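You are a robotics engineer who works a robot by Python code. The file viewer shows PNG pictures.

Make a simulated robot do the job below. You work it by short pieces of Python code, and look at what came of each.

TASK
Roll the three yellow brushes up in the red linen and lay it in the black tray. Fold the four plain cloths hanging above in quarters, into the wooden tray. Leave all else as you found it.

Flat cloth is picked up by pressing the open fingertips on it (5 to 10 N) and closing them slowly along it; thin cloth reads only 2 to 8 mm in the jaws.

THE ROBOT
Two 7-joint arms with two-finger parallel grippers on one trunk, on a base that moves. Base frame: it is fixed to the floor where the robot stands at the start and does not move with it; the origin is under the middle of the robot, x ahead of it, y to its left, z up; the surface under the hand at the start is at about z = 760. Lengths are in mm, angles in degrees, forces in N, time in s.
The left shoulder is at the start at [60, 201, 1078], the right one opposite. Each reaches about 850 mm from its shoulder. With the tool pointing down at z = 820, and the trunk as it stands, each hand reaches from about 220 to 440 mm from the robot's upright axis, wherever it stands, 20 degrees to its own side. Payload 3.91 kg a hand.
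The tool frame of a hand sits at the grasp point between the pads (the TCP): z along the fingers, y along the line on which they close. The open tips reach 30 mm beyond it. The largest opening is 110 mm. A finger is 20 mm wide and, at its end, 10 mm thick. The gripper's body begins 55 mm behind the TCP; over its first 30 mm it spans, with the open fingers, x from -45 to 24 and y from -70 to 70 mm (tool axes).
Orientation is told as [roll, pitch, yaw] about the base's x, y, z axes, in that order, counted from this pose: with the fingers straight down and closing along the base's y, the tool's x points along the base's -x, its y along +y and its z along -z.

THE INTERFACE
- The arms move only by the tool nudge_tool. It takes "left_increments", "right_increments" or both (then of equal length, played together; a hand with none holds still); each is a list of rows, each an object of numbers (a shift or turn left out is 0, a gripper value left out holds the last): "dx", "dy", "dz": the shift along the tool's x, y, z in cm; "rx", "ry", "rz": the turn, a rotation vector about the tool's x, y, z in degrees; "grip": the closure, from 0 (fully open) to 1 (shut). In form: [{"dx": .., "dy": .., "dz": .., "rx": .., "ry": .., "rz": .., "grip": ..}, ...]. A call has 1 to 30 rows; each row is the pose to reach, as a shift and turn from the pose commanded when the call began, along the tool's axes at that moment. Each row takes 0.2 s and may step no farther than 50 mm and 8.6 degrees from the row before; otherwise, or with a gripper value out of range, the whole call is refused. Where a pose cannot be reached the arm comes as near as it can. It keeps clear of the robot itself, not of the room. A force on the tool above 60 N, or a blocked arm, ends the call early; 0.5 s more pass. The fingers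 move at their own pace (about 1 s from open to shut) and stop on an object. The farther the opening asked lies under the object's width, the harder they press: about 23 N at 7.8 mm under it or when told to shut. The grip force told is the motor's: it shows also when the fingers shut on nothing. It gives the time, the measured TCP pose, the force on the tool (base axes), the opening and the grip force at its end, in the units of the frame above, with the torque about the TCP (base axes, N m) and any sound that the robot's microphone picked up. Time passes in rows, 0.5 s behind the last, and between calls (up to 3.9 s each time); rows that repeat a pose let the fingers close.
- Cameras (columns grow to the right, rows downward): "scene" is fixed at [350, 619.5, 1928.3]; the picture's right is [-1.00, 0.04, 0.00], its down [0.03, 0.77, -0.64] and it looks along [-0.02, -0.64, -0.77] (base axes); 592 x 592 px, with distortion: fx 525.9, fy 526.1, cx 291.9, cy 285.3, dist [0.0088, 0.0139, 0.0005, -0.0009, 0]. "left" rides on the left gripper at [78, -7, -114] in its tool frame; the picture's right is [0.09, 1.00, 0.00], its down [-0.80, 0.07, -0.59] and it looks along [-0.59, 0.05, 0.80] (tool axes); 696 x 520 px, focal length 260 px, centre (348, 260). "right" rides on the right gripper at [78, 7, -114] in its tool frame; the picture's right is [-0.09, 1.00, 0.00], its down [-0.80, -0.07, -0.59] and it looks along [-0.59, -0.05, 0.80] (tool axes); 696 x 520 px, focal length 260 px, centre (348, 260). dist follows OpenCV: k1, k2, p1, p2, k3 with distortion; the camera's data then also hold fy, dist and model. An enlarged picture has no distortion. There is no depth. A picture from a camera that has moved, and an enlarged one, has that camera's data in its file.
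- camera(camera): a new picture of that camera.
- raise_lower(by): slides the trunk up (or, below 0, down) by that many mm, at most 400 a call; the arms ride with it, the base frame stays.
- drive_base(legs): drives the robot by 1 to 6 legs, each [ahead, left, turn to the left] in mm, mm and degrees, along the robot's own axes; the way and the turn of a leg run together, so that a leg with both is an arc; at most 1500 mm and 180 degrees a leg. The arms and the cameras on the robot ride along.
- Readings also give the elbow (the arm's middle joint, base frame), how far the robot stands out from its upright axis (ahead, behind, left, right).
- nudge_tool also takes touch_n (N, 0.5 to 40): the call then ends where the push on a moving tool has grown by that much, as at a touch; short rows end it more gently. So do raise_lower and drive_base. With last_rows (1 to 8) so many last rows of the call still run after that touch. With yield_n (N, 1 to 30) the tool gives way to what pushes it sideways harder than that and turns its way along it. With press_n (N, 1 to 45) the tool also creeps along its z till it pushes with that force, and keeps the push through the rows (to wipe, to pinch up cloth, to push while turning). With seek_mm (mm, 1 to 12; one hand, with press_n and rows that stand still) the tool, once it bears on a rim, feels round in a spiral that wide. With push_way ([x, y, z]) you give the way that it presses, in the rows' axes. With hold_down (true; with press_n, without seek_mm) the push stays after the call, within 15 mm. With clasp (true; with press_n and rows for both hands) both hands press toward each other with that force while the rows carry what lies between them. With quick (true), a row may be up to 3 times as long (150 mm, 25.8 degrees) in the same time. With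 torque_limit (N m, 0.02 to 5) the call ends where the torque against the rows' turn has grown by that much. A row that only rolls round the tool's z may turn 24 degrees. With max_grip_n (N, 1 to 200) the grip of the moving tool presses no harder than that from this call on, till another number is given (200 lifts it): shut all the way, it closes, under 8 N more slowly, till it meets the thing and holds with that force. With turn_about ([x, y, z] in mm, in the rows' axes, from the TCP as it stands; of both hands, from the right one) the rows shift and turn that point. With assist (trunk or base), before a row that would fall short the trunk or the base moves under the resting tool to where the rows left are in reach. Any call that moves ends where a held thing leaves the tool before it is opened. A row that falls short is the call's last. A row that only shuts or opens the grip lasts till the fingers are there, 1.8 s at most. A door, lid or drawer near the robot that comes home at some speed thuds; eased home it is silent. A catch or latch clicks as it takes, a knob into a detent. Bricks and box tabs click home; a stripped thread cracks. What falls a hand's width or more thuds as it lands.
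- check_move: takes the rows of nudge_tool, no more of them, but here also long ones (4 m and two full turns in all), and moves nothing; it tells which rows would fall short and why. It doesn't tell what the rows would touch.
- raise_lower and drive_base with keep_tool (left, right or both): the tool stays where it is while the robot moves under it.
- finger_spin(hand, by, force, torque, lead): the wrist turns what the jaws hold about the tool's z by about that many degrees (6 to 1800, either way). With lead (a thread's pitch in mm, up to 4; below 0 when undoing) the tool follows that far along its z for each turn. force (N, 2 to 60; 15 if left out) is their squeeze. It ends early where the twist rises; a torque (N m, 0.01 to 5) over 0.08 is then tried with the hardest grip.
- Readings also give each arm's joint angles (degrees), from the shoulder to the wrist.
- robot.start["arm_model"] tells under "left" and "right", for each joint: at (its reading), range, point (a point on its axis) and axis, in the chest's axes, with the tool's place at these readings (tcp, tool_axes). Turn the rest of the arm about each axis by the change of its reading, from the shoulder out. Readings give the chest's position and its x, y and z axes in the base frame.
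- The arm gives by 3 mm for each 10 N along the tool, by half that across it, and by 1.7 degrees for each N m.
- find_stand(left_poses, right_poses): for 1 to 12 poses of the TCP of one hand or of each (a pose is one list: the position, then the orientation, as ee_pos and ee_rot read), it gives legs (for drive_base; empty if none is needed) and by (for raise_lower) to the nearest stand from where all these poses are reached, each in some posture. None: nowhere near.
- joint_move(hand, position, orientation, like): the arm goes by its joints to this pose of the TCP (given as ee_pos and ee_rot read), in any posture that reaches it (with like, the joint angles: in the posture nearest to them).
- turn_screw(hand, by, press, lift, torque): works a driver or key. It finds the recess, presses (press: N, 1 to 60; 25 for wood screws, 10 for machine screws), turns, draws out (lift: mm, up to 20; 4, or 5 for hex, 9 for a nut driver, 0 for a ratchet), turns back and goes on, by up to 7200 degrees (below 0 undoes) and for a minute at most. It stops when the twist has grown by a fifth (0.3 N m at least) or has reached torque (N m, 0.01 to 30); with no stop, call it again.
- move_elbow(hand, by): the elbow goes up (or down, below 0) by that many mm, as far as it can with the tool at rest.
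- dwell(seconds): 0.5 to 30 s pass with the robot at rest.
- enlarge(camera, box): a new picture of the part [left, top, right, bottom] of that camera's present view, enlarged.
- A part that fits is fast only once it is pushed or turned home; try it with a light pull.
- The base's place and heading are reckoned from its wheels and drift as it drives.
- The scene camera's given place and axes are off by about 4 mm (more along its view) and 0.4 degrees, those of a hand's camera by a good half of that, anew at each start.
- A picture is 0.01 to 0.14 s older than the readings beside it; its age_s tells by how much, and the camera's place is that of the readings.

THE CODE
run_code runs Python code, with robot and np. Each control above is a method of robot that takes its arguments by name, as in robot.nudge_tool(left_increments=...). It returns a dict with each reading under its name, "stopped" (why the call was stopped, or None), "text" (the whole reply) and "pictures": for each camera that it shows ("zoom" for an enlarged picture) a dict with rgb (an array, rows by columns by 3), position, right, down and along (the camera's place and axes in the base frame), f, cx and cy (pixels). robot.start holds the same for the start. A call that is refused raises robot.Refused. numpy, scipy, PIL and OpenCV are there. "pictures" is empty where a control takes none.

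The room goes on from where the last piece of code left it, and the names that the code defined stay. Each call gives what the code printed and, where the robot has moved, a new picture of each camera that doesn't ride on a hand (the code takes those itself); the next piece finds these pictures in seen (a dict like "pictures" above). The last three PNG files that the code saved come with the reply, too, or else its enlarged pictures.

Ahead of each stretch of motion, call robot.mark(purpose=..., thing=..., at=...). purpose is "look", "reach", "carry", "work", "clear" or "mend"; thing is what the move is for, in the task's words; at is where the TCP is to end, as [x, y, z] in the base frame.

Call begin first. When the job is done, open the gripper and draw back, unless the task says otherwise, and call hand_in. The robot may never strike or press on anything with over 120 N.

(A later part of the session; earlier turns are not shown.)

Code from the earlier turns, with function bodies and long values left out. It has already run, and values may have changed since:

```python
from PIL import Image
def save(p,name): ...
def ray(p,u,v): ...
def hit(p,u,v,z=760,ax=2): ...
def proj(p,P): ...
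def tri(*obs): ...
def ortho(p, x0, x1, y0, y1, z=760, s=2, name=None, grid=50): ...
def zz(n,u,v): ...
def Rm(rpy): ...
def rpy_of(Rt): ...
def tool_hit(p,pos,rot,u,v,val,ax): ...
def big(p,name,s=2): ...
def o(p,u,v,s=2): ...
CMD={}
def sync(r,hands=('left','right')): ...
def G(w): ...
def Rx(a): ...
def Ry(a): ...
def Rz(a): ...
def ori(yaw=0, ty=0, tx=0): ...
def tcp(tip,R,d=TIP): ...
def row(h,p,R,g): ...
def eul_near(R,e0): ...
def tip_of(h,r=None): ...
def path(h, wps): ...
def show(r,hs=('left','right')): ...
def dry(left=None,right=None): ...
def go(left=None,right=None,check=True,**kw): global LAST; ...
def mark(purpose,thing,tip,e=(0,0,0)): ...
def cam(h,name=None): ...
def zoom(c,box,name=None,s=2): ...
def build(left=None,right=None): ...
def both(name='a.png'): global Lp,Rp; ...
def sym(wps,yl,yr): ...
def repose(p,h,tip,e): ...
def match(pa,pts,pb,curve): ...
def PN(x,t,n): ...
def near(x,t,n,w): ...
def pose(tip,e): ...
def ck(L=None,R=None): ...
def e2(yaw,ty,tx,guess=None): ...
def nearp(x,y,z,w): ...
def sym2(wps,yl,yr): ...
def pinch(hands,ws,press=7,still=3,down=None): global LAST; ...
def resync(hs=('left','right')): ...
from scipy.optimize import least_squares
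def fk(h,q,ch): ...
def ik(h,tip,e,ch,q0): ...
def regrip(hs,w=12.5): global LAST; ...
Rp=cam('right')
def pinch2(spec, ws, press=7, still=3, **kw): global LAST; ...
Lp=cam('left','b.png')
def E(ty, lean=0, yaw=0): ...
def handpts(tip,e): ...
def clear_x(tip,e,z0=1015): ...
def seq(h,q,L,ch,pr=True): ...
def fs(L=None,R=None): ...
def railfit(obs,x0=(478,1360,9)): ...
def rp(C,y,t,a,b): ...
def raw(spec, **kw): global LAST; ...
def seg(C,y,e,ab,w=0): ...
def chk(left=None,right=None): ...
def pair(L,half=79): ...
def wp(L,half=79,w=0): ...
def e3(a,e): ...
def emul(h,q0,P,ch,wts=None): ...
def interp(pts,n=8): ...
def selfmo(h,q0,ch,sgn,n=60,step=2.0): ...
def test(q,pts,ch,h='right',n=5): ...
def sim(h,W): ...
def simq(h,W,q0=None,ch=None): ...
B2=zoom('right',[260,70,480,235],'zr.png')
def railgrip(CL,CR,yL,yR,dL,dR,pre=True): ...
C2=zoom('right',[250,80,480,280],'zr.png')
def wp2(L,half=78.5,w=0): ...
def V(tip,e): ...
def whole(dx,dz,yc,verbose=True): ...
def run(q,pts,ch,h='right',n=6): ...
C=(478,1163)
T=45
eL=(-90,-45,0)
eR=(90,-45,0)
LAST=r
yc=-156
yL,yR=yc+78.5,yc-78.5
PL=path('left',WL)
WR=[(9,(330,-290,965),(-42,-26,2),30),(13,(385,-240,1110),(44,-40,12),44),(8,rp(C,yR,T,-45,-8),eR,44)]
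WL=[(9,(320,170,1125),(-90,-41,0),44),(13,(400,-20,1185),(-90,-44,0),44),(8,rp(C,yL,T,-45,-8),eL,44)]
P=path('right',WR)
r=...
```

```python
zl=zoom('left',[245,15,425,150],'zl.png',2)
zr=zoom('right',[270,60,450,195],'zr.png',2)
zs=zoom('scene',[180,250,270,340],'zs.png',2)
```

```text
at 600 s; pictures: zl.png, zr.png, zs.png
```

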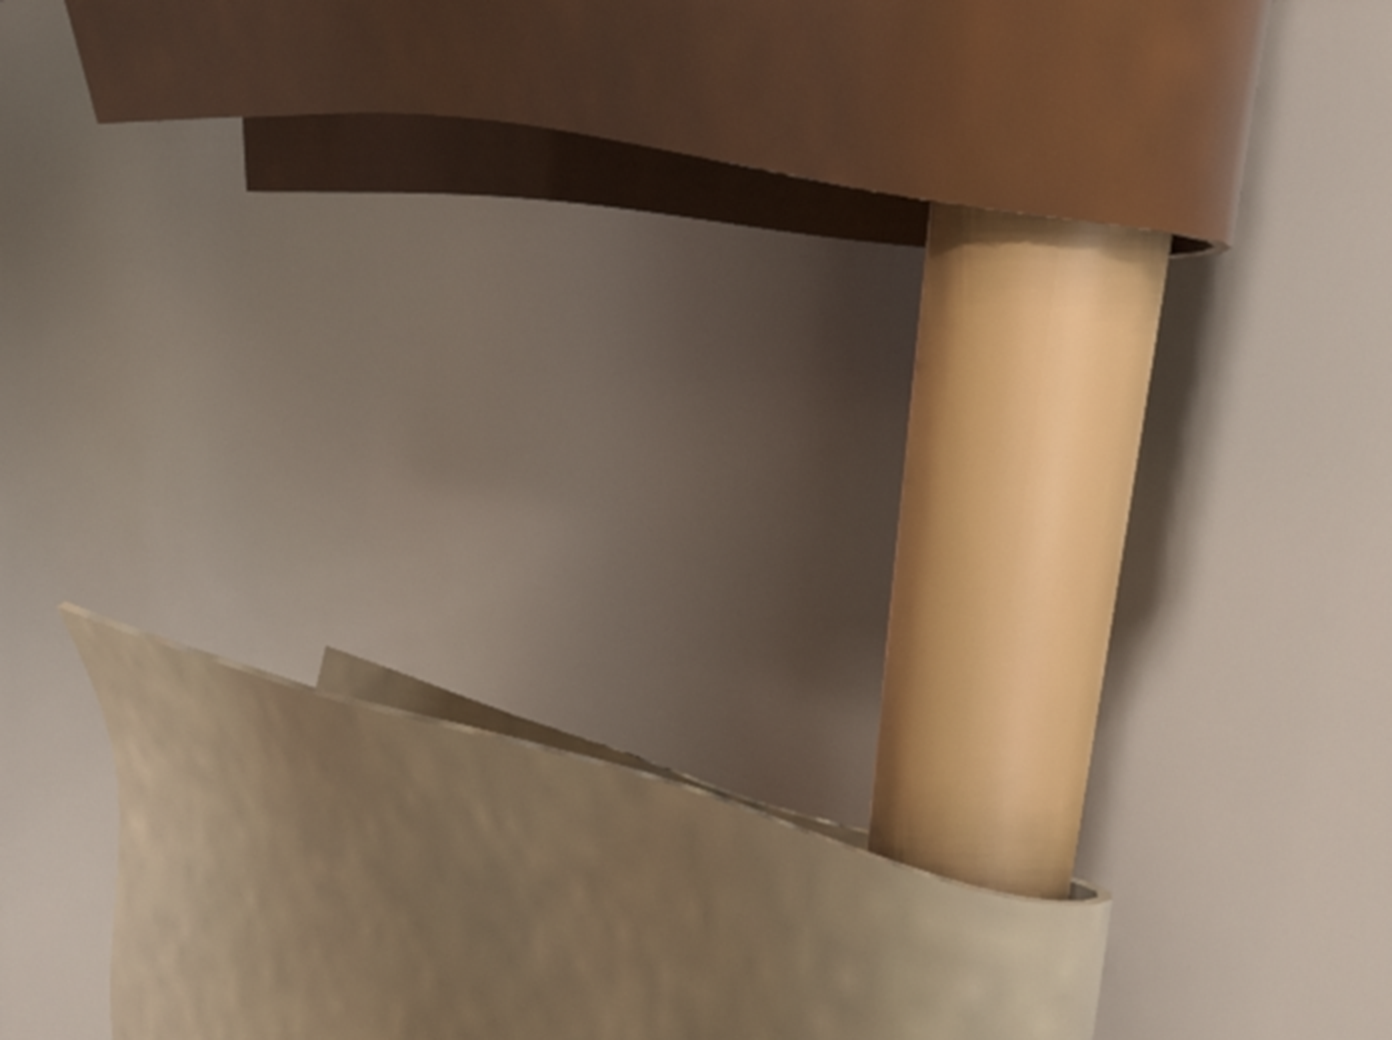

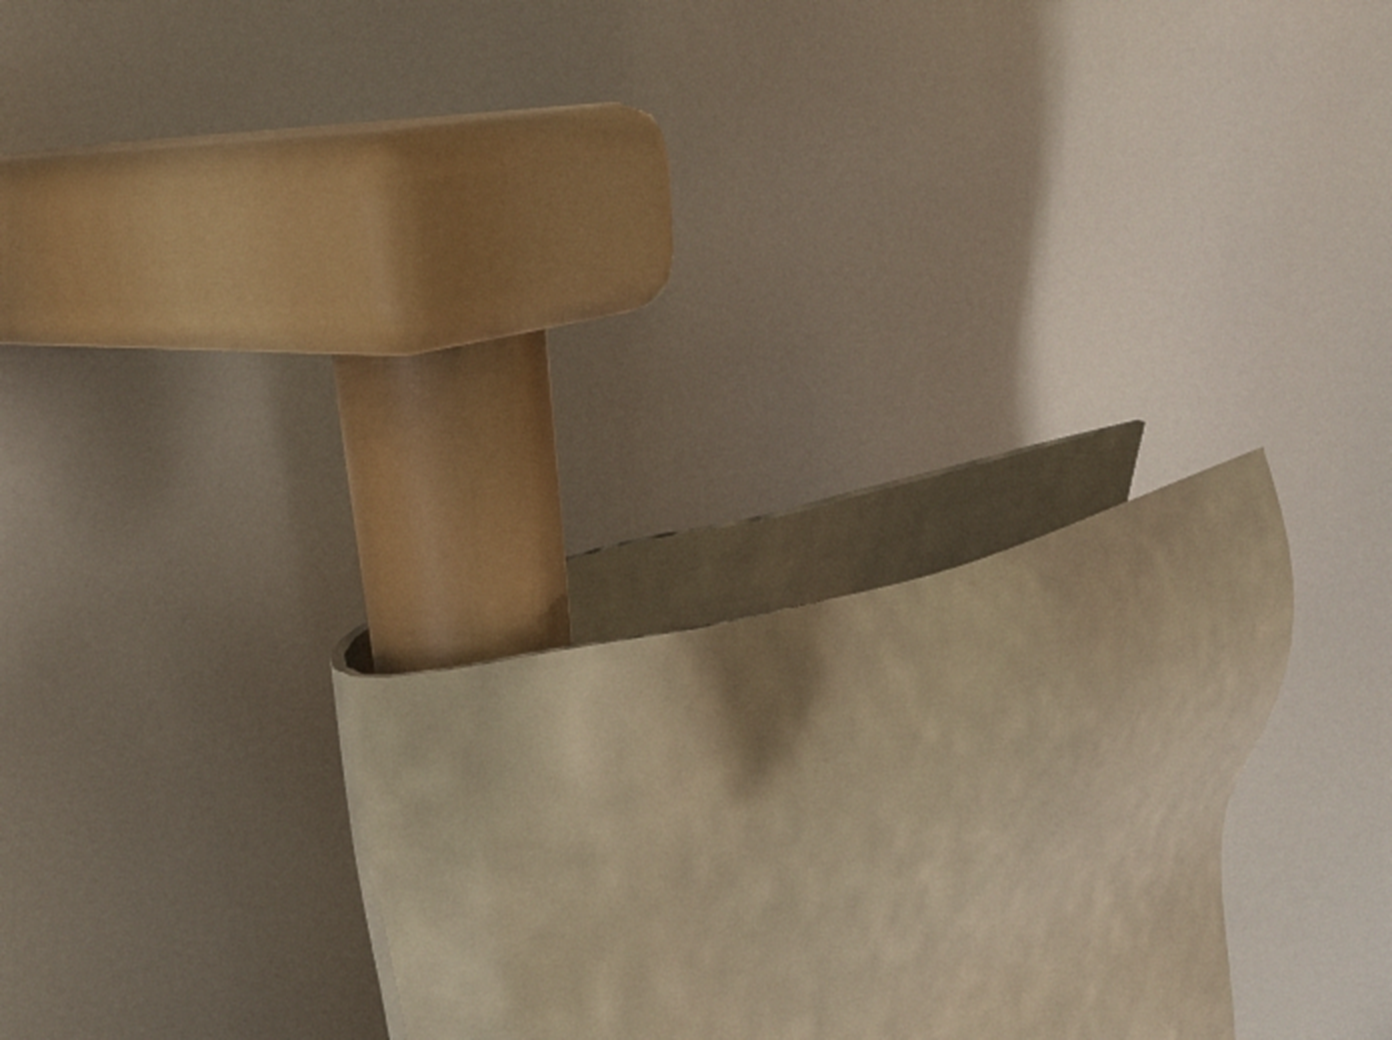

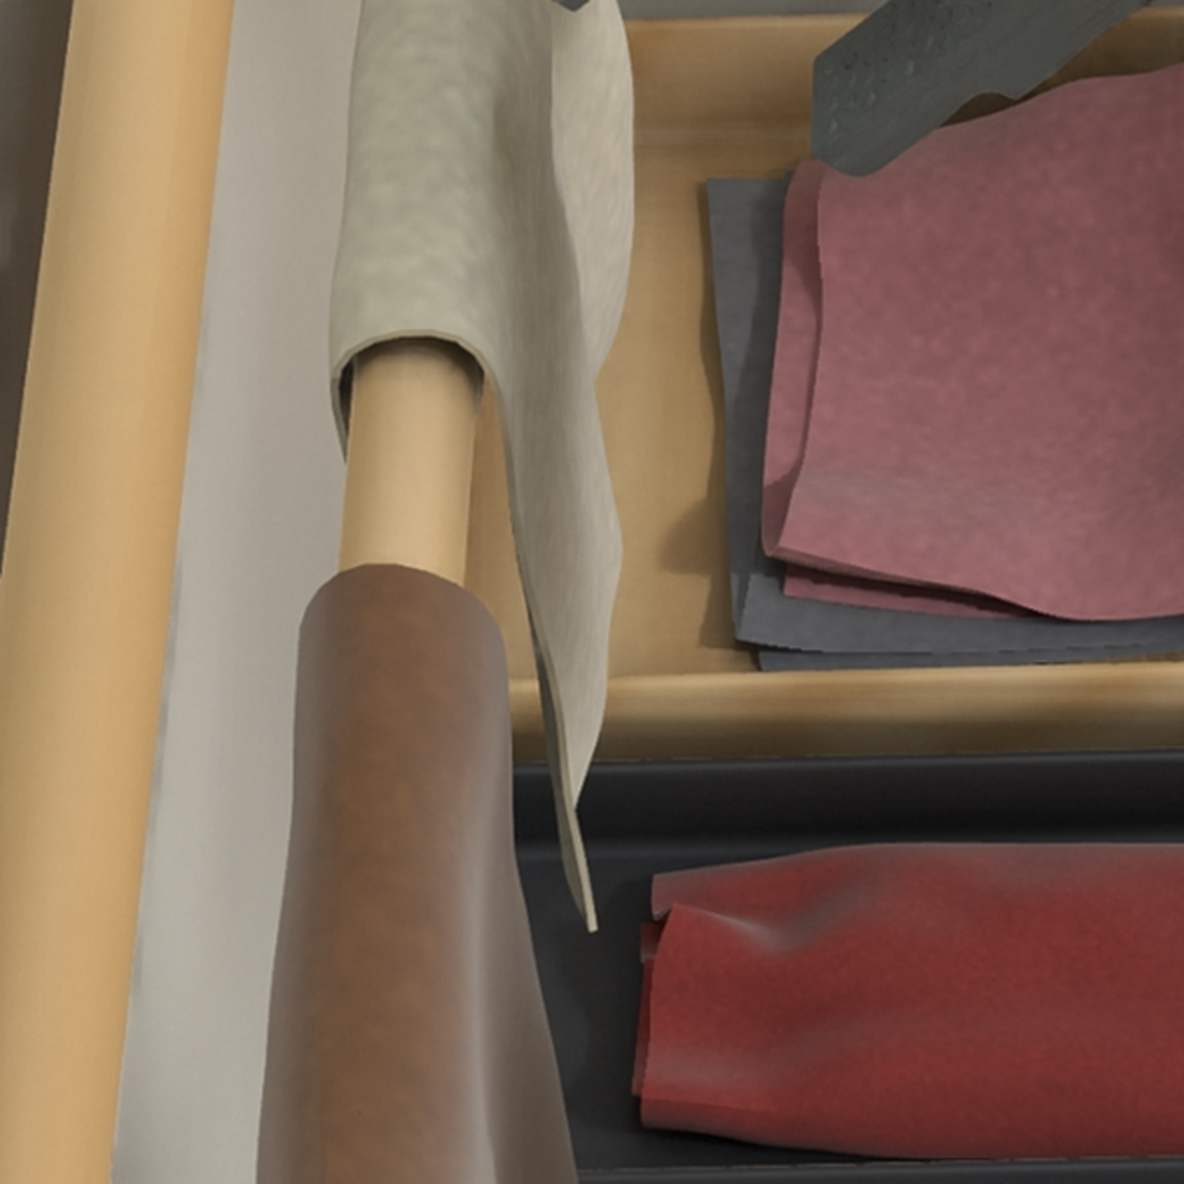

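```python
obsL=[o(zl,928,250),o(zl,1166,270),o(zl,872,830),o(zl,1075,860)]
obsS=[o(zs,352,400),o(zs,480,420),o(zs,340,550),o(zs,464,560)]
obsR=[o(zr,335,370),o(zr,548,350),o(zr,372,650),o(zr,570,630)]
print('L+S',railfit(obsL+obsS,(478,1163,9))); print('R+S',railfit(obsR+obsS,(478,1163,9)))
def railfix(obs,rr=9.0,x0=(478,1163)):
    def f(v):
        out=[]
        for p,u,w in obs:
            o_,d=ray(p,u,w); d2=np.array([d[0],d[2]]); d2/=np.linalg.norm(d2); q=np.array(v[:2])-o_[[0,2]]
            out.append(abs(d2[0]*q[1]-d2[1]*q[0])-rr)
        return out
    s=least_squares(f,x0); return s.x.round(1),np.round(s.fun,2)
for rr in (8.8,9,9.2): print(rr,railfix(obsL,rr),railfix(obsR,rr))
print('front-left hem',tri(o(zl,60,605),o(zs,593,930)))
for xx in (465,470,475,480,485,490):
    print(xx,'LF',hit(*o(zl,60,605),xx,0).round(),'LR',hit(*o(zl,326,647),xx,0).round(),'RF',hit(*o(zr,1263,448),xx,0).round(),'RR',hit(*o(zr,1143,421),xx,0).round())
print('edges',hit(*o(zl,1108,893),486,0).round(),hit(*o(zl,870,850),470,0).round(),hit(*o(zr,333,660),486,0).round(),hit(*o(zr,570,647),470,0).round())
print('brown edge',hit(*o(zl,1228,245),486,0).round(),'hems',[ (hit(*o(zl,98,123),xx,0).round(),hit(*o(zl,247,190),xx,0).round()) for xx in (460,470,480,490)])
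```

```text
L+S (array([ 478.4, 1164.9,    8.8]), array([-0.1, -0.1, -0.2, -0.1,  0.2,  0.6,  0.1, -0.3]))
R+S (array([ 478.9, 1162.2,    8.9]), array([-0.2, -0. ,  0. , -0.2,  0.2,  0.5,  0. , -0.3]))
8.8 (array([ 480.6, 1163. ]), array([ 0.1, -0. , -0.1,  0. ])) (array([ 479.2, 1161.9]), array([-0.1,  0.1,  0.1, -0.1]))
9 (array([ 484. , 1160.2]), array([ 0.1, -0. , -0.1,  0. ])) (array([ 482.5, 1159.1]), array([-0.1,  0.1,  0.1, -0.1]))
9.2 (array([ 487.3, 1157.4]), array([ 0.1, -0. , -0.1,  0. ])) (array([ 485.8, 1156.3]), array([-0.1,  0.1,  0.1, -0.1]))
front-left hem (array([ 463.7,  -24.9, 1042.4]), [1.0, 1.0])
465 LF [ 465.  -25. 1038.] LR [ 465.  -22. 1090.] RF [ 465. -270. 1054.] RR [ 465. -276. 1079.]
470 LF [ 470.  -26. 1029.] LR [ 470.  -23. 1083.] RF [ 470. -268. 1045.] RR [ 470. -275. 1071.]
475 LF [ 475.  -27. 1019.] LR [ 475.  -24. 1076.] RF [ 475. -267. 1036.] RR [ 475. -274. 1063.]
480 LF [ 480.  -28. 1010.] LR [ 480.  -25. 1068.] RF [ 480. -265. 1028.] RR [ 480. -272. 1056.]
485 LF [ 485.  -29. 1000.] LR [ 485.  -26. 1061.] RF [ 485. -264. 1019.] RR [ 485. -271. 1048.]
490 LF [490. -30. 991.] LR [ 490.  -27. 1053.] RF [ 490. -262. 1010.] RR [ 490. -270. 1040.]
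edges [ 486.  -30. 1174.] [ 470.  -28. 1161.] [ 486. -271. 1172.] [ 470. -271. 1159.]
brown edge [ 486.   13. 1175.] hems [(array([ 460.,   16., 1065.]), array([ 460.,   12., 1089.])), (array([ 470.,   17., 1047.]), array([ 470.,   12., 1073.])), (array([ 480.,   18., 1030.]), array([ 480.,   13., 1058.])), (array([ 490.,   19., 1012.]), array([ 490.,   14., 1042.]))]
at 600 s; pictures: none, as the robot has not moved
```

```python
pics={k:v for k,v in globals().items() if isinstance(v,dict) and 'rgb' in v}
for k,v in pics.items():
    P=np.array([[480,-26,1060],[480,-272,1050]])
    uv=proj(v,P); h,w=v['rgb'].shape[:2]
    ok=[(0<u<w and 0<vv<h and np.dot(p-np.array(v['position']),v['along'])>0) for (u,vv),p in zip(uv,P)]
    if any(ok): print(k,np.round(v['position']),round(v['f']),ok,uv.round().tolist())
zs2=zoom('scene',[205,285,245,325],'zs.png',2)
print(proj(zs2,np.array([[xx,-25,zz] for xx,zz in ((470,1083),(480,1068),(490,1053),(495,1045))]))*2)
```

```text
z [ 350.  620. 1928.] 2397 [np.True_, np.True_] [[53.0, 459.0], [81.0, 88.0]]
S0 [ 350.  620. 1928.] 526 [np.True_, np.True_] [[217.0, 316.0], [223.0, 234.0]]
Z [ 350.  620. 1928.] 2397 [np.True_, np.True_] [[53.0, 459.0], [81.0, 88.0]]
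Zt [ 350.  620. 1928.] 1557 [np.True_, np.False_] [[108.0, 225.0], [126.0, -16.0]]
Lp [ 333.    1. 1286.] 260 [np.True_, np.True_] [[282.0, 99.0], [288.0, 297.0]]
Rp [ 334. -312. 1285.] 260 [np.True_, np.True_] [[404.0, 307.0], [421.0, 114.0]]
zl [ 333.    1. 1286.] 1003 [np.True_, np.False_] [[142.0, 323.0], [168.0, 1085.0]]
zr [ 334. -312. 1285.] 1003 [np.False_, np.True_] [[516.0, 952.0], [584.0, 208.0]]
zs [ 350.  620. 1928.] 3460 [np.True_, np.False_] [[241.0, 433.0], [281.0, -103.0]]
S [ 350.  620. 1928.] 526 [np.True_, np.True_] [[217.0, 316.0], [223.0, 234.0]]
Z2 [ 350.  620. 1928.] 3279 [np.False_, np.True_] [[182.0, 628.0], [220.0, 121.0]]
ZG [ 350.  620. 1928.] 1416 [np.True_, np.True_] [[340.0, 366.0], [357.0, 146.0]]
ZP [ 350.  620. 1928.] 3895 [np.False_, np.True_] [[382.0, 1005.0], [427.0, 402.0]]
B2 [ 341. -314. 1494.] 821 [np.False_, np.True_] [[602.0, 547.0], [693.0, 68.0]]
C1 [ 360.    5. 1472.] 677 [np.False_, np.True_] [[-103.0, 2.0], [6.0, 437.0]]
C2 [ 360. -307. 1469.] 677 [np.True_, np.False_] [[643.0, 452.0], [761.0, 13.0]]
[[ 455.4  718.3]
 [ 332.4  854.4]
 [ 212.   987.6]
 [ 153.6 1057.4]]
at 600 s; pictures: zs.png
```

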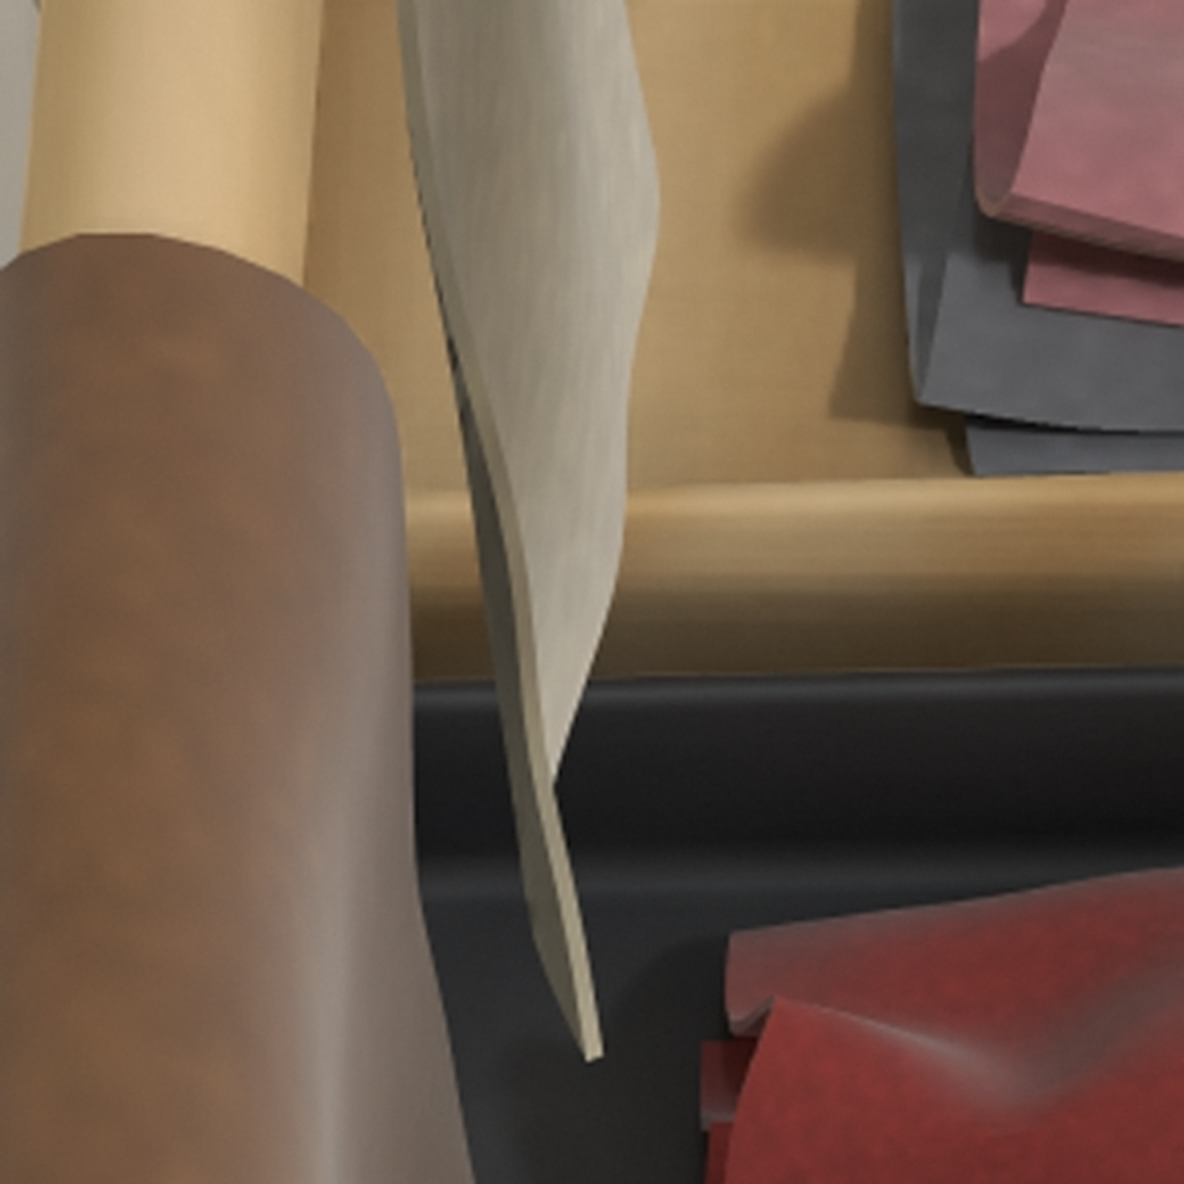

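```python
big(B2,'b2.png',2); big(C2,'c2.png',2)
for nm,p in (('B2',B2),('C2',C2)):
    print(nm,'RR',(proj(p,np.array([hit(*o(zr,1143,421),xx,0) for xx in (475,480,485,490,495)]))*2).round().tolist())
    print(nm,'RF',(proj(p,np.array([hit(*o(zr,1263,448),xx,0) for xx in (460,465,470,475,480)]))*2).round().tolist())
```

```text
B2 RR [[1391.0, 133.0], [1378.0, 137.0], [1365.0, 140.0], [1354.0, 144.0], [1342.0, 147.0]]
B2 RF [[1464.0, 143.0], [1451.0, 147.0], [1438.0, 151.0], [1425.0, 155.0], [1413.0, 159.0]]
C2 RR [[1529.0, 22.0], [1514.0, 26.0], [1501.0, 30.0], [1488.0, 33.0], [1475.0, 37.0]]
C2 RF [[1602.0, 30.0], [1587.0, 35.0], [1572.0, 40.0], [1558.0, 44.0], [1545.0, 48.0]]
at 600 s; pictures: b2.png, c2.png
```

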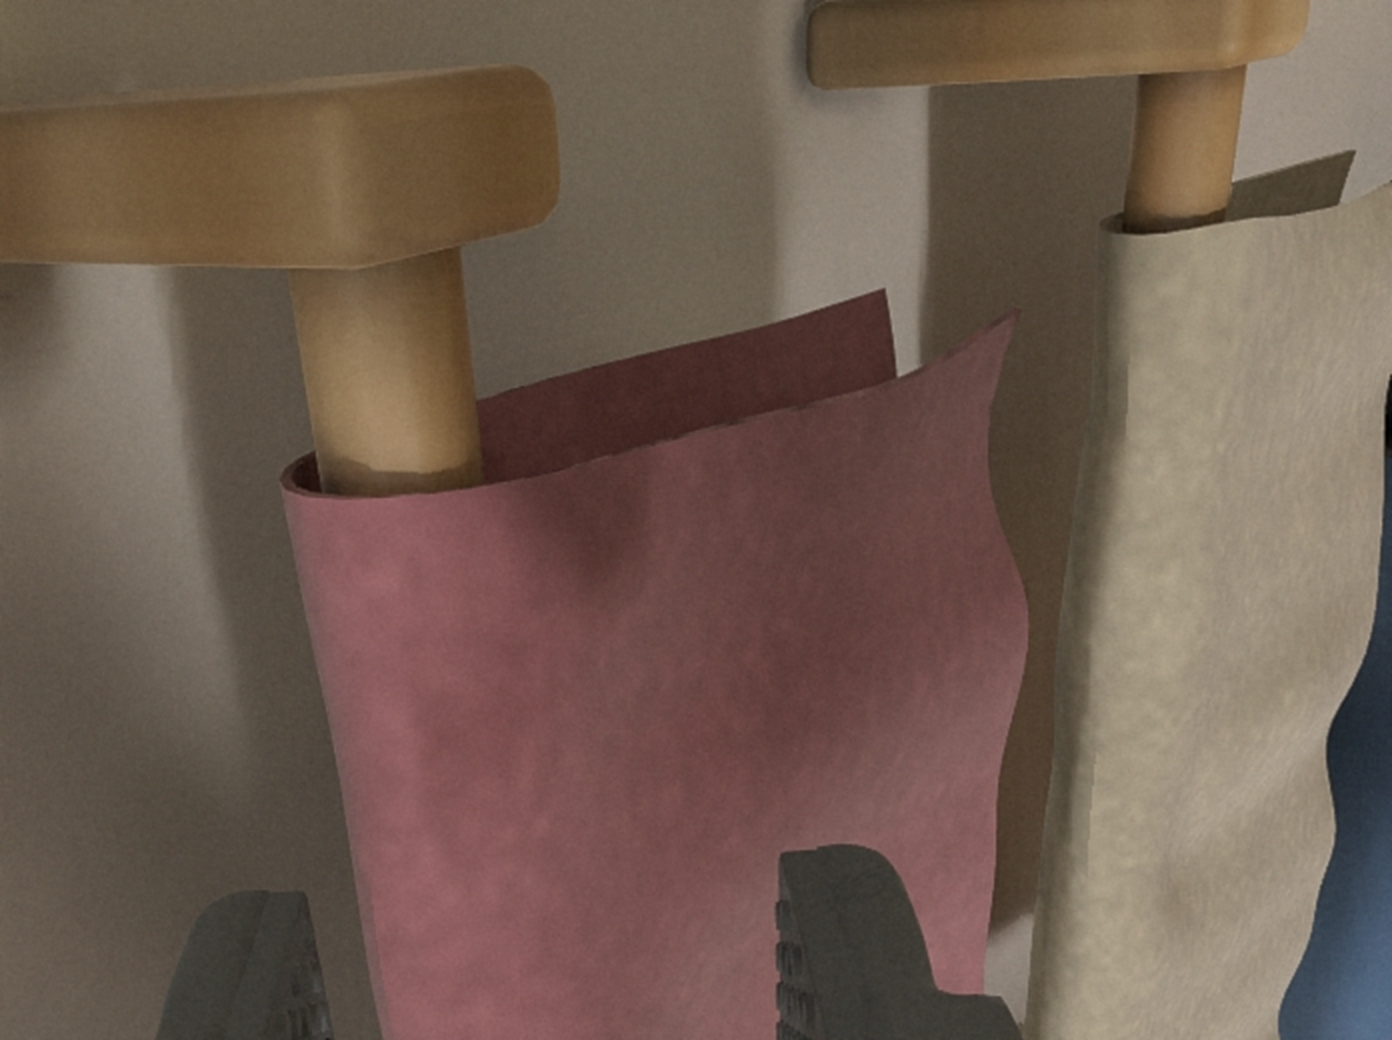

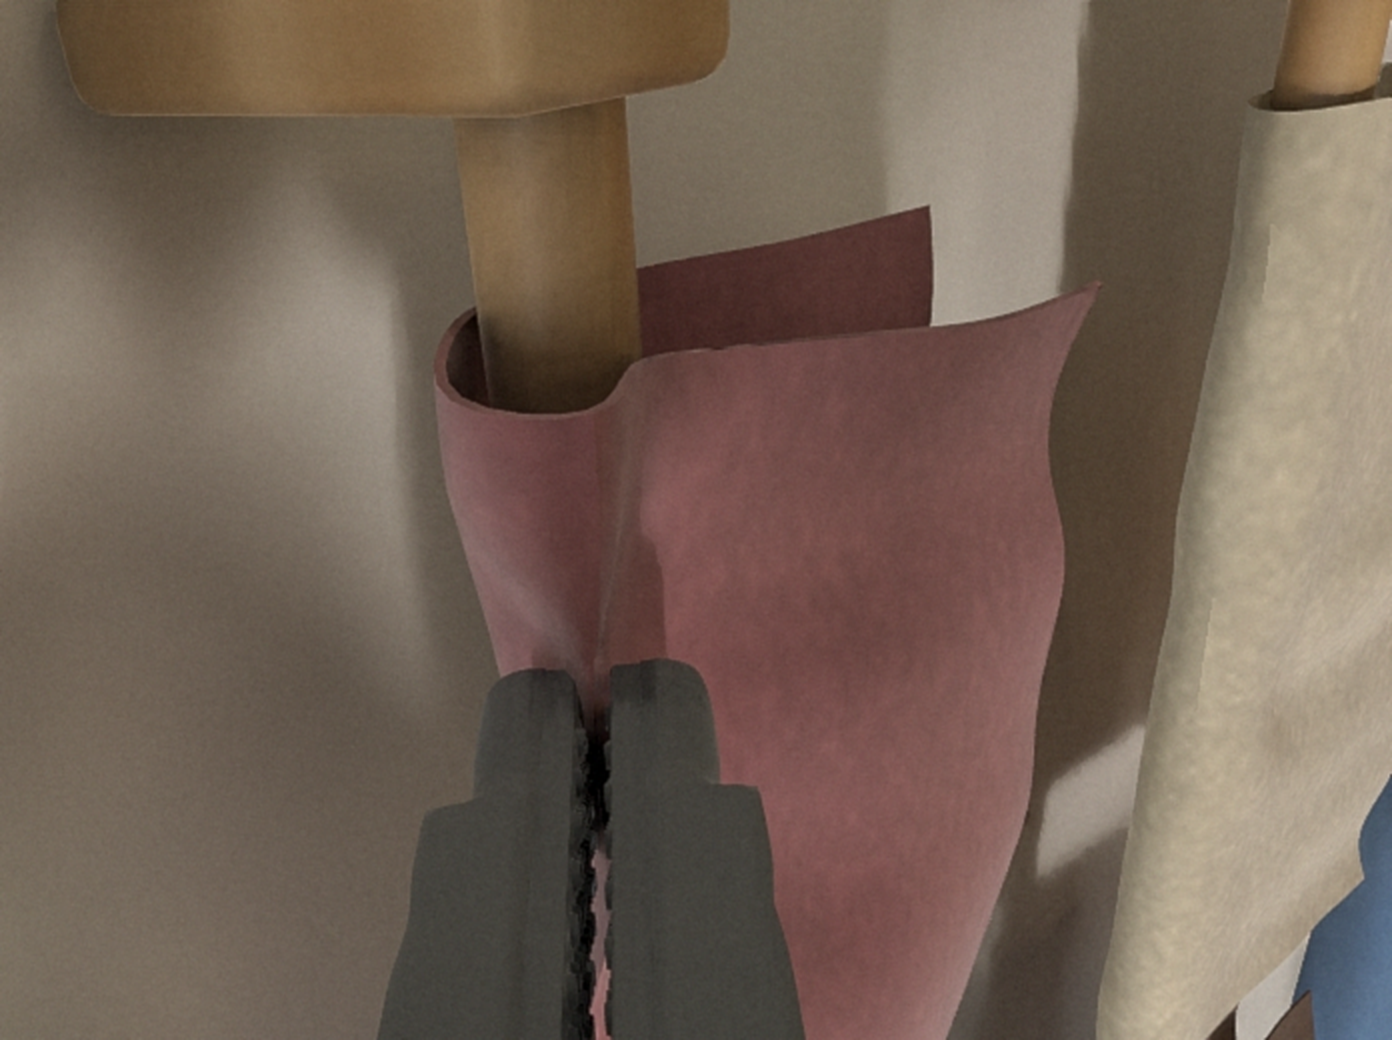

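```python
print(tri(o(zr,1143,421),o(B2,1355,151)))
obsB=[o(B2,1140,80),o(B2,1245,70),o(B2,1126,200),o(B2,1228,200)]
print(railfit(obsR+obsB,(478,1163,9)), railfit(obsR+obsB+obsS,(478,1163,9)))
# where the finger tips are seen, against where they should be
for h,p in (('left',Lp),('right',Rp)):
    R_=CMD[h][1]; t=tip_of(h,LAST)
    print(h,t.round(1),[proj(p,np.array([t+R_[:,1]*s*21.7+R_[:,0]*10]))[0].round(1) for s in (-1,1)])
zfl=zoom('left',[280,180,430,292],'zl.png',1); zfr=zoom('right',[270,180,420,292],'zr.png',1)
for h,p in (('left',zfl),('right',zfr)):
    R_=CMD[h][1]; t=tip_of(h,LAST)
    print(h,[proj(p,np.array([t+R_[:,1]*s*21.7+R_[:,0]*10]))[0].round(1) for s in (-1,1)])
```

```text
(array([ 489.4, -269.1, 1040.5]), [0.7, 0.7])
(array([ 479.2, 1162. ,    8.7]), array([-0. ,  0.2,  0.2, -0. , -0.3, -0.1,  0.1, -0.1])) (array([ 479. , 1162.2,    8.8]), array([-0.2,  0.1,  0.1, -0.1, -0.3, -0.3,  0.1, -0.3,  0.2,  0.7,  0.1, -0.1]))
left [ 439.7  -76.4 1188.7] [array([313. , 204.6]), array([385.2, 210.6])]
right [ 439.7 -234.1 1189.6] [array([310.2, 212.2]), array([382.6, 206.6])]
left [array([153.3, 114.4]), array([488. , 142.2])]
right [array([186.7, 149.5]), array([522.6, 123.8])]
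at 600 s; pictures: zl.png, zr.png
```

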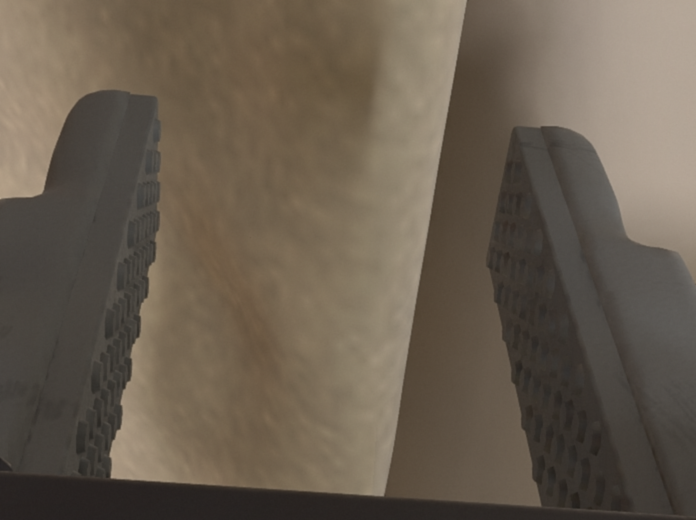

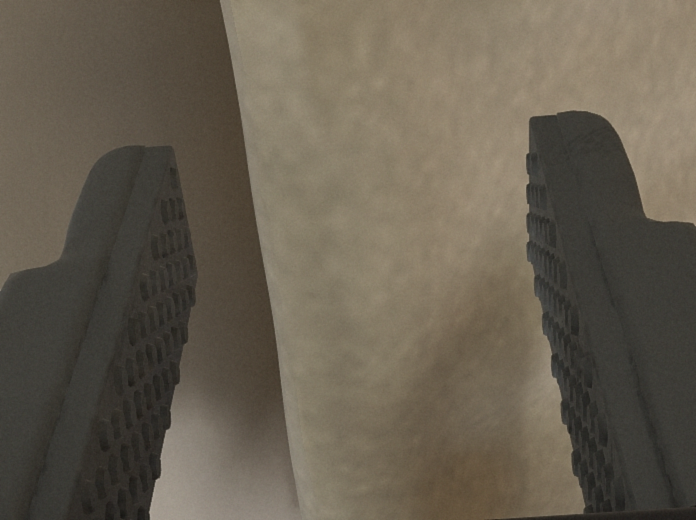

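```python
C=(478.5,1162.3); yc=-150; yL,yR=yc+78.5,yc-78.5
sim('right',[(4,rp(C,yR,T,-22,-4),eR,44),(5,rp(C,yR,T,18,-4),eR,44)]); sim('left',[(4,rp(C,yL,T,-22,-4),eL,44),(5,rp(C,yL,T,18,-4),eL,44)])
mark('reach','cream cloth',rp(C,yR,T,-13,0),eR)
r=railgrip(C,C,yL,yR,14,14)
zl=zoom('left',[235,60,465,285],'zl.png',1); zr=zoom('right',[235,60,465,285],'zr.png',1)
Image.fromarray(np.hstack([zl['rgb'],zr['rgb']])).save('a.png')
```

```text
right elb y -256..-233 x<=16 z>=1377 end [  17. -233. 1377.] qend [-37  24 -40  83  -6  33 -88] qmin [-46  15 -44  83 -15  33 -88] qmax [-37  24 -40  87  -6  39 -83]
left elb y 194..201 x<=162 z>=1281 end [ 163.  195. 1281.] qend [-17  52  47  63 -85  73 -27] qmin [-20  47  47  63 -85  73 -27] qmax [-17  52  49  66 -83  78 -25]
left: tip [ 488.1  -71.2 1146.8] eul [-90.  -44.7   0. ] F [-0.1  0.   0.2] w 43.2 gf 0.1 elb [ 163.  197. 1282.] q [-17  52  47  63 -86  74 -27]
right: tip [ 488.4 -227.7 1146.4] eul [ 90.3 -45.1   0. ] F [0.7 0.2 0.2] w 43.5 gf 0.2 elb [  14. -230. 1379.] q [-38  24 -41  84  -6  33 -89]
t 601.9 stopped: None chest z 1058.3
  >> ["left joints allow a turn about the tool's z of: [140.0, -200.0]", "right joints allow a turn about the tool's z of: [310.0, -100.0]", 'stops so far: 2']
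left: tip [ 468.8  -71.4 1170.9] eul [-90.  -44.9  -0.1] F [ 0.2 -0.3  0.1] w 3.1 gf 3.9 elb [ 151.  200. 1295.] q [-18  49  48  64 -84  76 -27]
right: tip [ 468.7 -228.2 1171.6] eul [ 90.1 -45.2   0.2] F [1.  0.2 0.3] w 14.6 gf 4.9 elb [  -9. -240. 1384.] q [-43  20 -43  84  -9  36 -86]
t 608.2 stopped: None chest z 1058.3
  >> ["left joints allow a turn about the tool's z of: [140.0, -200.0]", "right joints allow a turn about the tool's z of: [310.0, -100.0]", 'stops so far: 2']
at 609 s; pictures: scene, zl.png, zr.png, a.png
```

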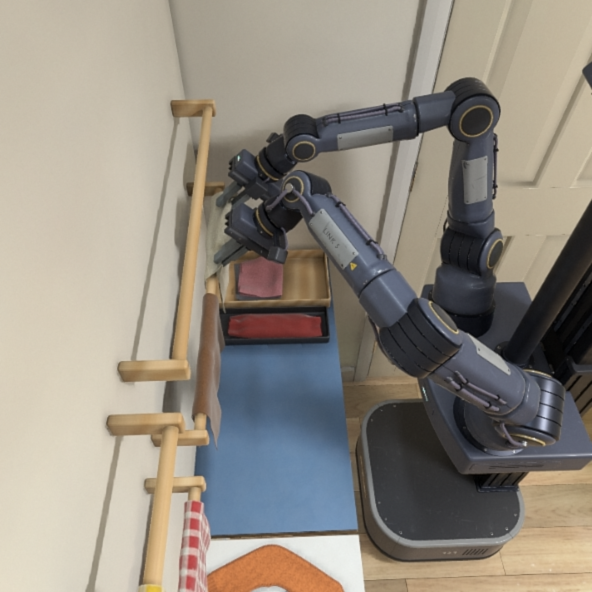

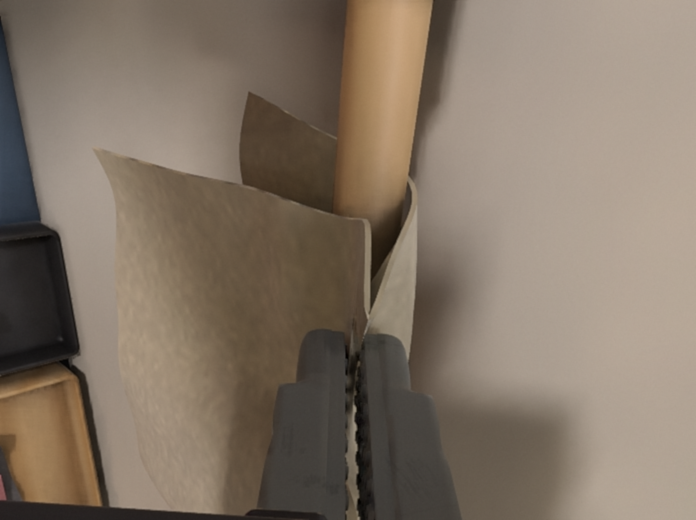

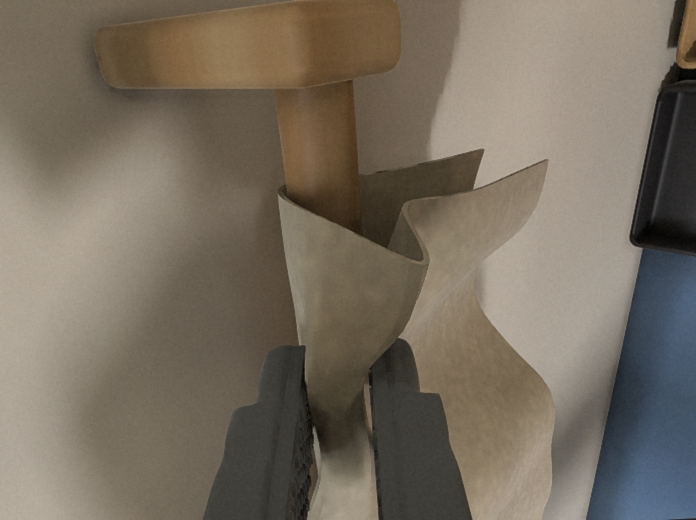

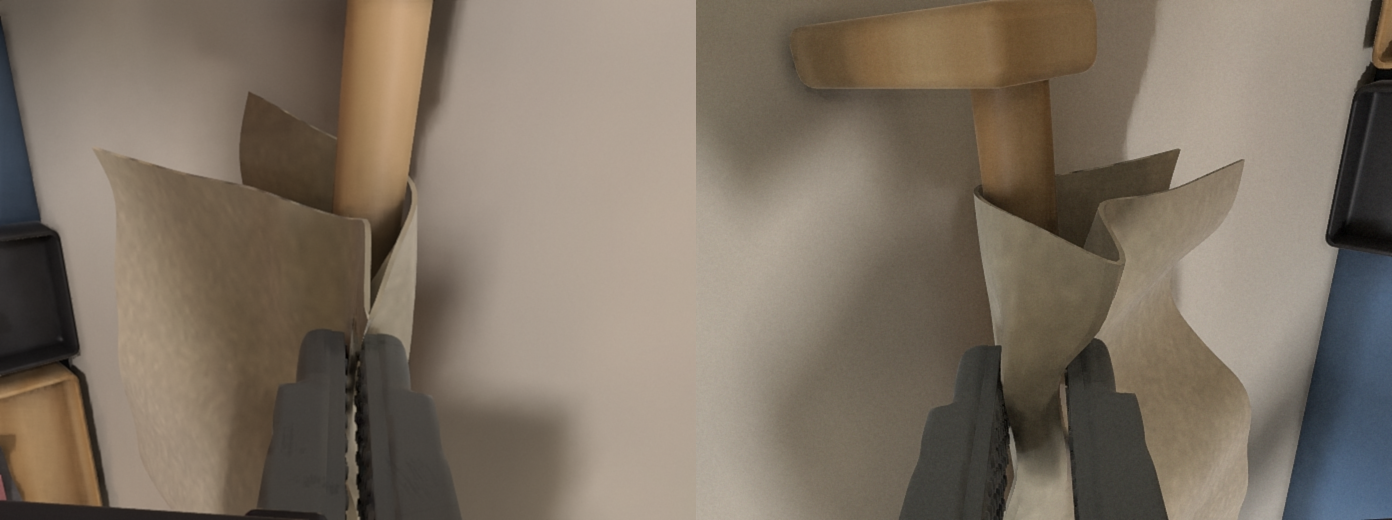

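```python
rz=1162.3
PULL=[(3,447,yc,rz+28,44,44),(7,345,yc,rz+22,38,38),(6,335,yc*0.75,1100,36,36),(6,385,yc*0.25,985,37,37),(5,428,0,925,38,38)]
LAY=[(3,462,0,897,42,42),(4,428,0,874,40,40),(4,385,0,834,39,39),(4,345,0,792,40,40),(3,327,0,774,40,40)]
W=wp2(PULL+LAY); sim('right',W['right']); sim('left',W['left'])
print(dry(**wp2(PULL)))
P=path('left',W['left']); print([clear_x(v[:3],v[3:6],1030) for v in P])
```

```text
right elb y -328..42 x<=99 z>=1222 end [  72.   43. 1222.] qend [-60  78 -47 123  -7 -29 -38] qmin [-64  -2 -48  84 -36 -29 -86] qmax [-43  78 -40 123  -7  54 -38]
left elb y 198..318 x<=211 z>=1161 end [ 212.  309. 1161.] qend [  13   67   31  123 -140   64   35] qmin [ -19   36   31   63 -140   48  -28] qmax [ 13  67  54 123 -72  85  35]
check: every row is in reach
True
[454, 447, 438, 427, 412, 396, 379, 364, 353, 348, 346, 344, 343, 342, 342, 342, 344, 351, 360, 370, 381, 390, 398, 406, 414, 422, 431, 430, 428, 432, 417, 409, 400, 379, 370, 323, 298, 274, 262, 236, 210, 201, None, None, None]
at 609 s; pictures: scene
```

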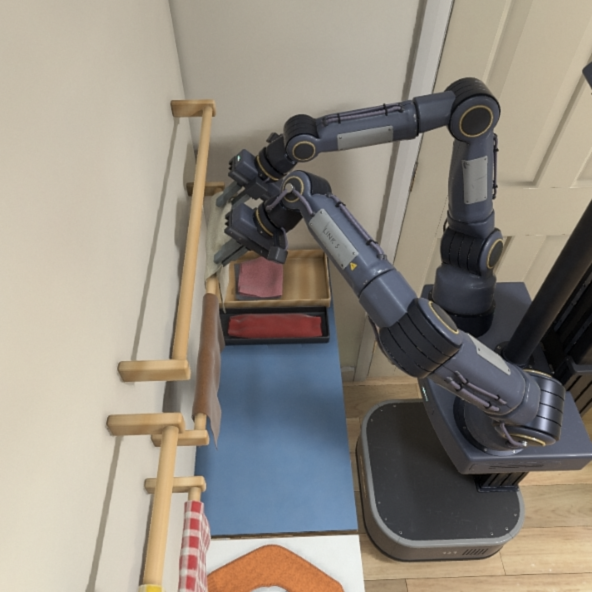

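```python
def tr(PULL):
    W=wp2(PULL+LAY); q=sim('right',W['right']); return q
for P_ in [
 [(3,447,yc,rz+28,44,40),(7,350,yc,rz+25,38,27),(6,345,yc*0.75,1100,36,27),(6,385,yc*0.25,985,37,33),(5,428,0,925,38,38)],
 [(3,447,yc,rz+28,44,40),(7,350,yc,rz+25,38,27),(6,345,yc,1080,36,22),(6,385,yc*0.5,975,37,28),(5,428,0,925,38,38)],
 [(3,447,yc,rz+28,44,42),(7,350,yc*0.9,rz+25,38,32),(6,345,yc*0.3,1130,36,30),(6,385,0,1010,37,33),(5,428,0,925,38,38)],
 [(3,447,yc,rz+28,44,42),(7,350,yc,rz+25,38,35),(6,370,yc*0.75,1100,36,25),(6,410,yc*0.25,985,37,25),(5,428,0,925,38,38)],
 [(3,447,yc,rz+28,44,44),(7,350,yc,rz+25,42,42),(6,345,yc*0.75,1100,40,45),(6,385,yc*0.25,985,40,45),(5,428,0,925,38,38)],
 ]:
    tr(P_)
```

```text
right elb y -283..22 x<=100 z>=1235 end [  87.   23. 1235.] qend [-57  75 -43 123   0 -29 -48] qmin [-57   8 -45  80 -21 -29 -87] qmax [-43  75 -42 123   0  65 -48]
right elb y -281..2 x<=100 z>=1245 end [ 101.    2. 1246.] qend [-53  72 -39 123   7 -29 -58] qmin [-55   8 -46  80 -19 -29 -87] qmax [-43  72 -39 123   7  66 -58]
right elb y -293..31 x<=100 z>=1229 end [  80.   32. 1230.] qend [-58  76 -45 123  -3 -29 -43] qmin [-64   5 -46  82 -25 -29 -86] qmax [-43  76 -40 123  -3  60 -43]
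right elb y -310..0 x<=102 z>=1247 end [ 102.   -0. 1247.] qend [-53  72 -38 123   8 -29 -59] qmin [-61   2 -48  82 -29 -29 -86] qmax [-43  72 -38 123   8  57 -59]
right elb y -338..94 x<=96 z>=1166 end [  27.   94. 1167.] qend [-70  90 -58 123 -25 -34  -7] qmin [-70  -4 -59  84 -64 -34 -86] qmax [-42  90 -30 123 -10  50  -4]
at 609 s; pictures: none, as the robot has not moved
```

```python
PULL=[(3,447,yc,rz+28,44,41),(7,342,yc,rz+24,38,30),(6,350,yc*0.9,1085,35,24),(6,395,yc*0.4,980,36,28),(5,428,0,930,38,38)]
tr(PULL)
mark('work','cream cloth',(428,-78.5,930),(90,-38,0))
r=go(**wp2(PULL)); both('a.png'); zs=zoom('scene',[200,300,340,440],'zs.png',2)
```

```text
right elb y -300..2 x<=101 z>=1245 end [ 100.    3. 1246.] qend [-53  72 -39 123   7 -29 -58] qmin [-59   4 -47  81 -25 -29 -87] qmax [-43  72 -39 123   7  63 -58]
left: tip [428.4  78.  930.1] eul [-90.3 -37.9  -0.3] F [ 0.1 -0.2  0. ] w 3.1 gf 4.9 elb [ 149.  320. 1263.] q [ 10  46  41 105 -99  51  -4]
right: tip [428.2 -78.4 929.4] eul [ 90.1 -37.9   0.2] F [1.2 0.3 0.2] w 14.6 gf 5.3 elb [  64.  -97. 1339.] q [-52  48 -43 105  -7   7 -64]
t 615.3 stopped: None chest z 1057.4
  >> ["left joints allow a turn about the tool's z of: [170.0, -180.0]", "right joints allow a turn about the tool's z of: [310.0, -170.0]", 'stops so far: 2']
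at 616 s; pictures: scene, a.png, zs.png
```

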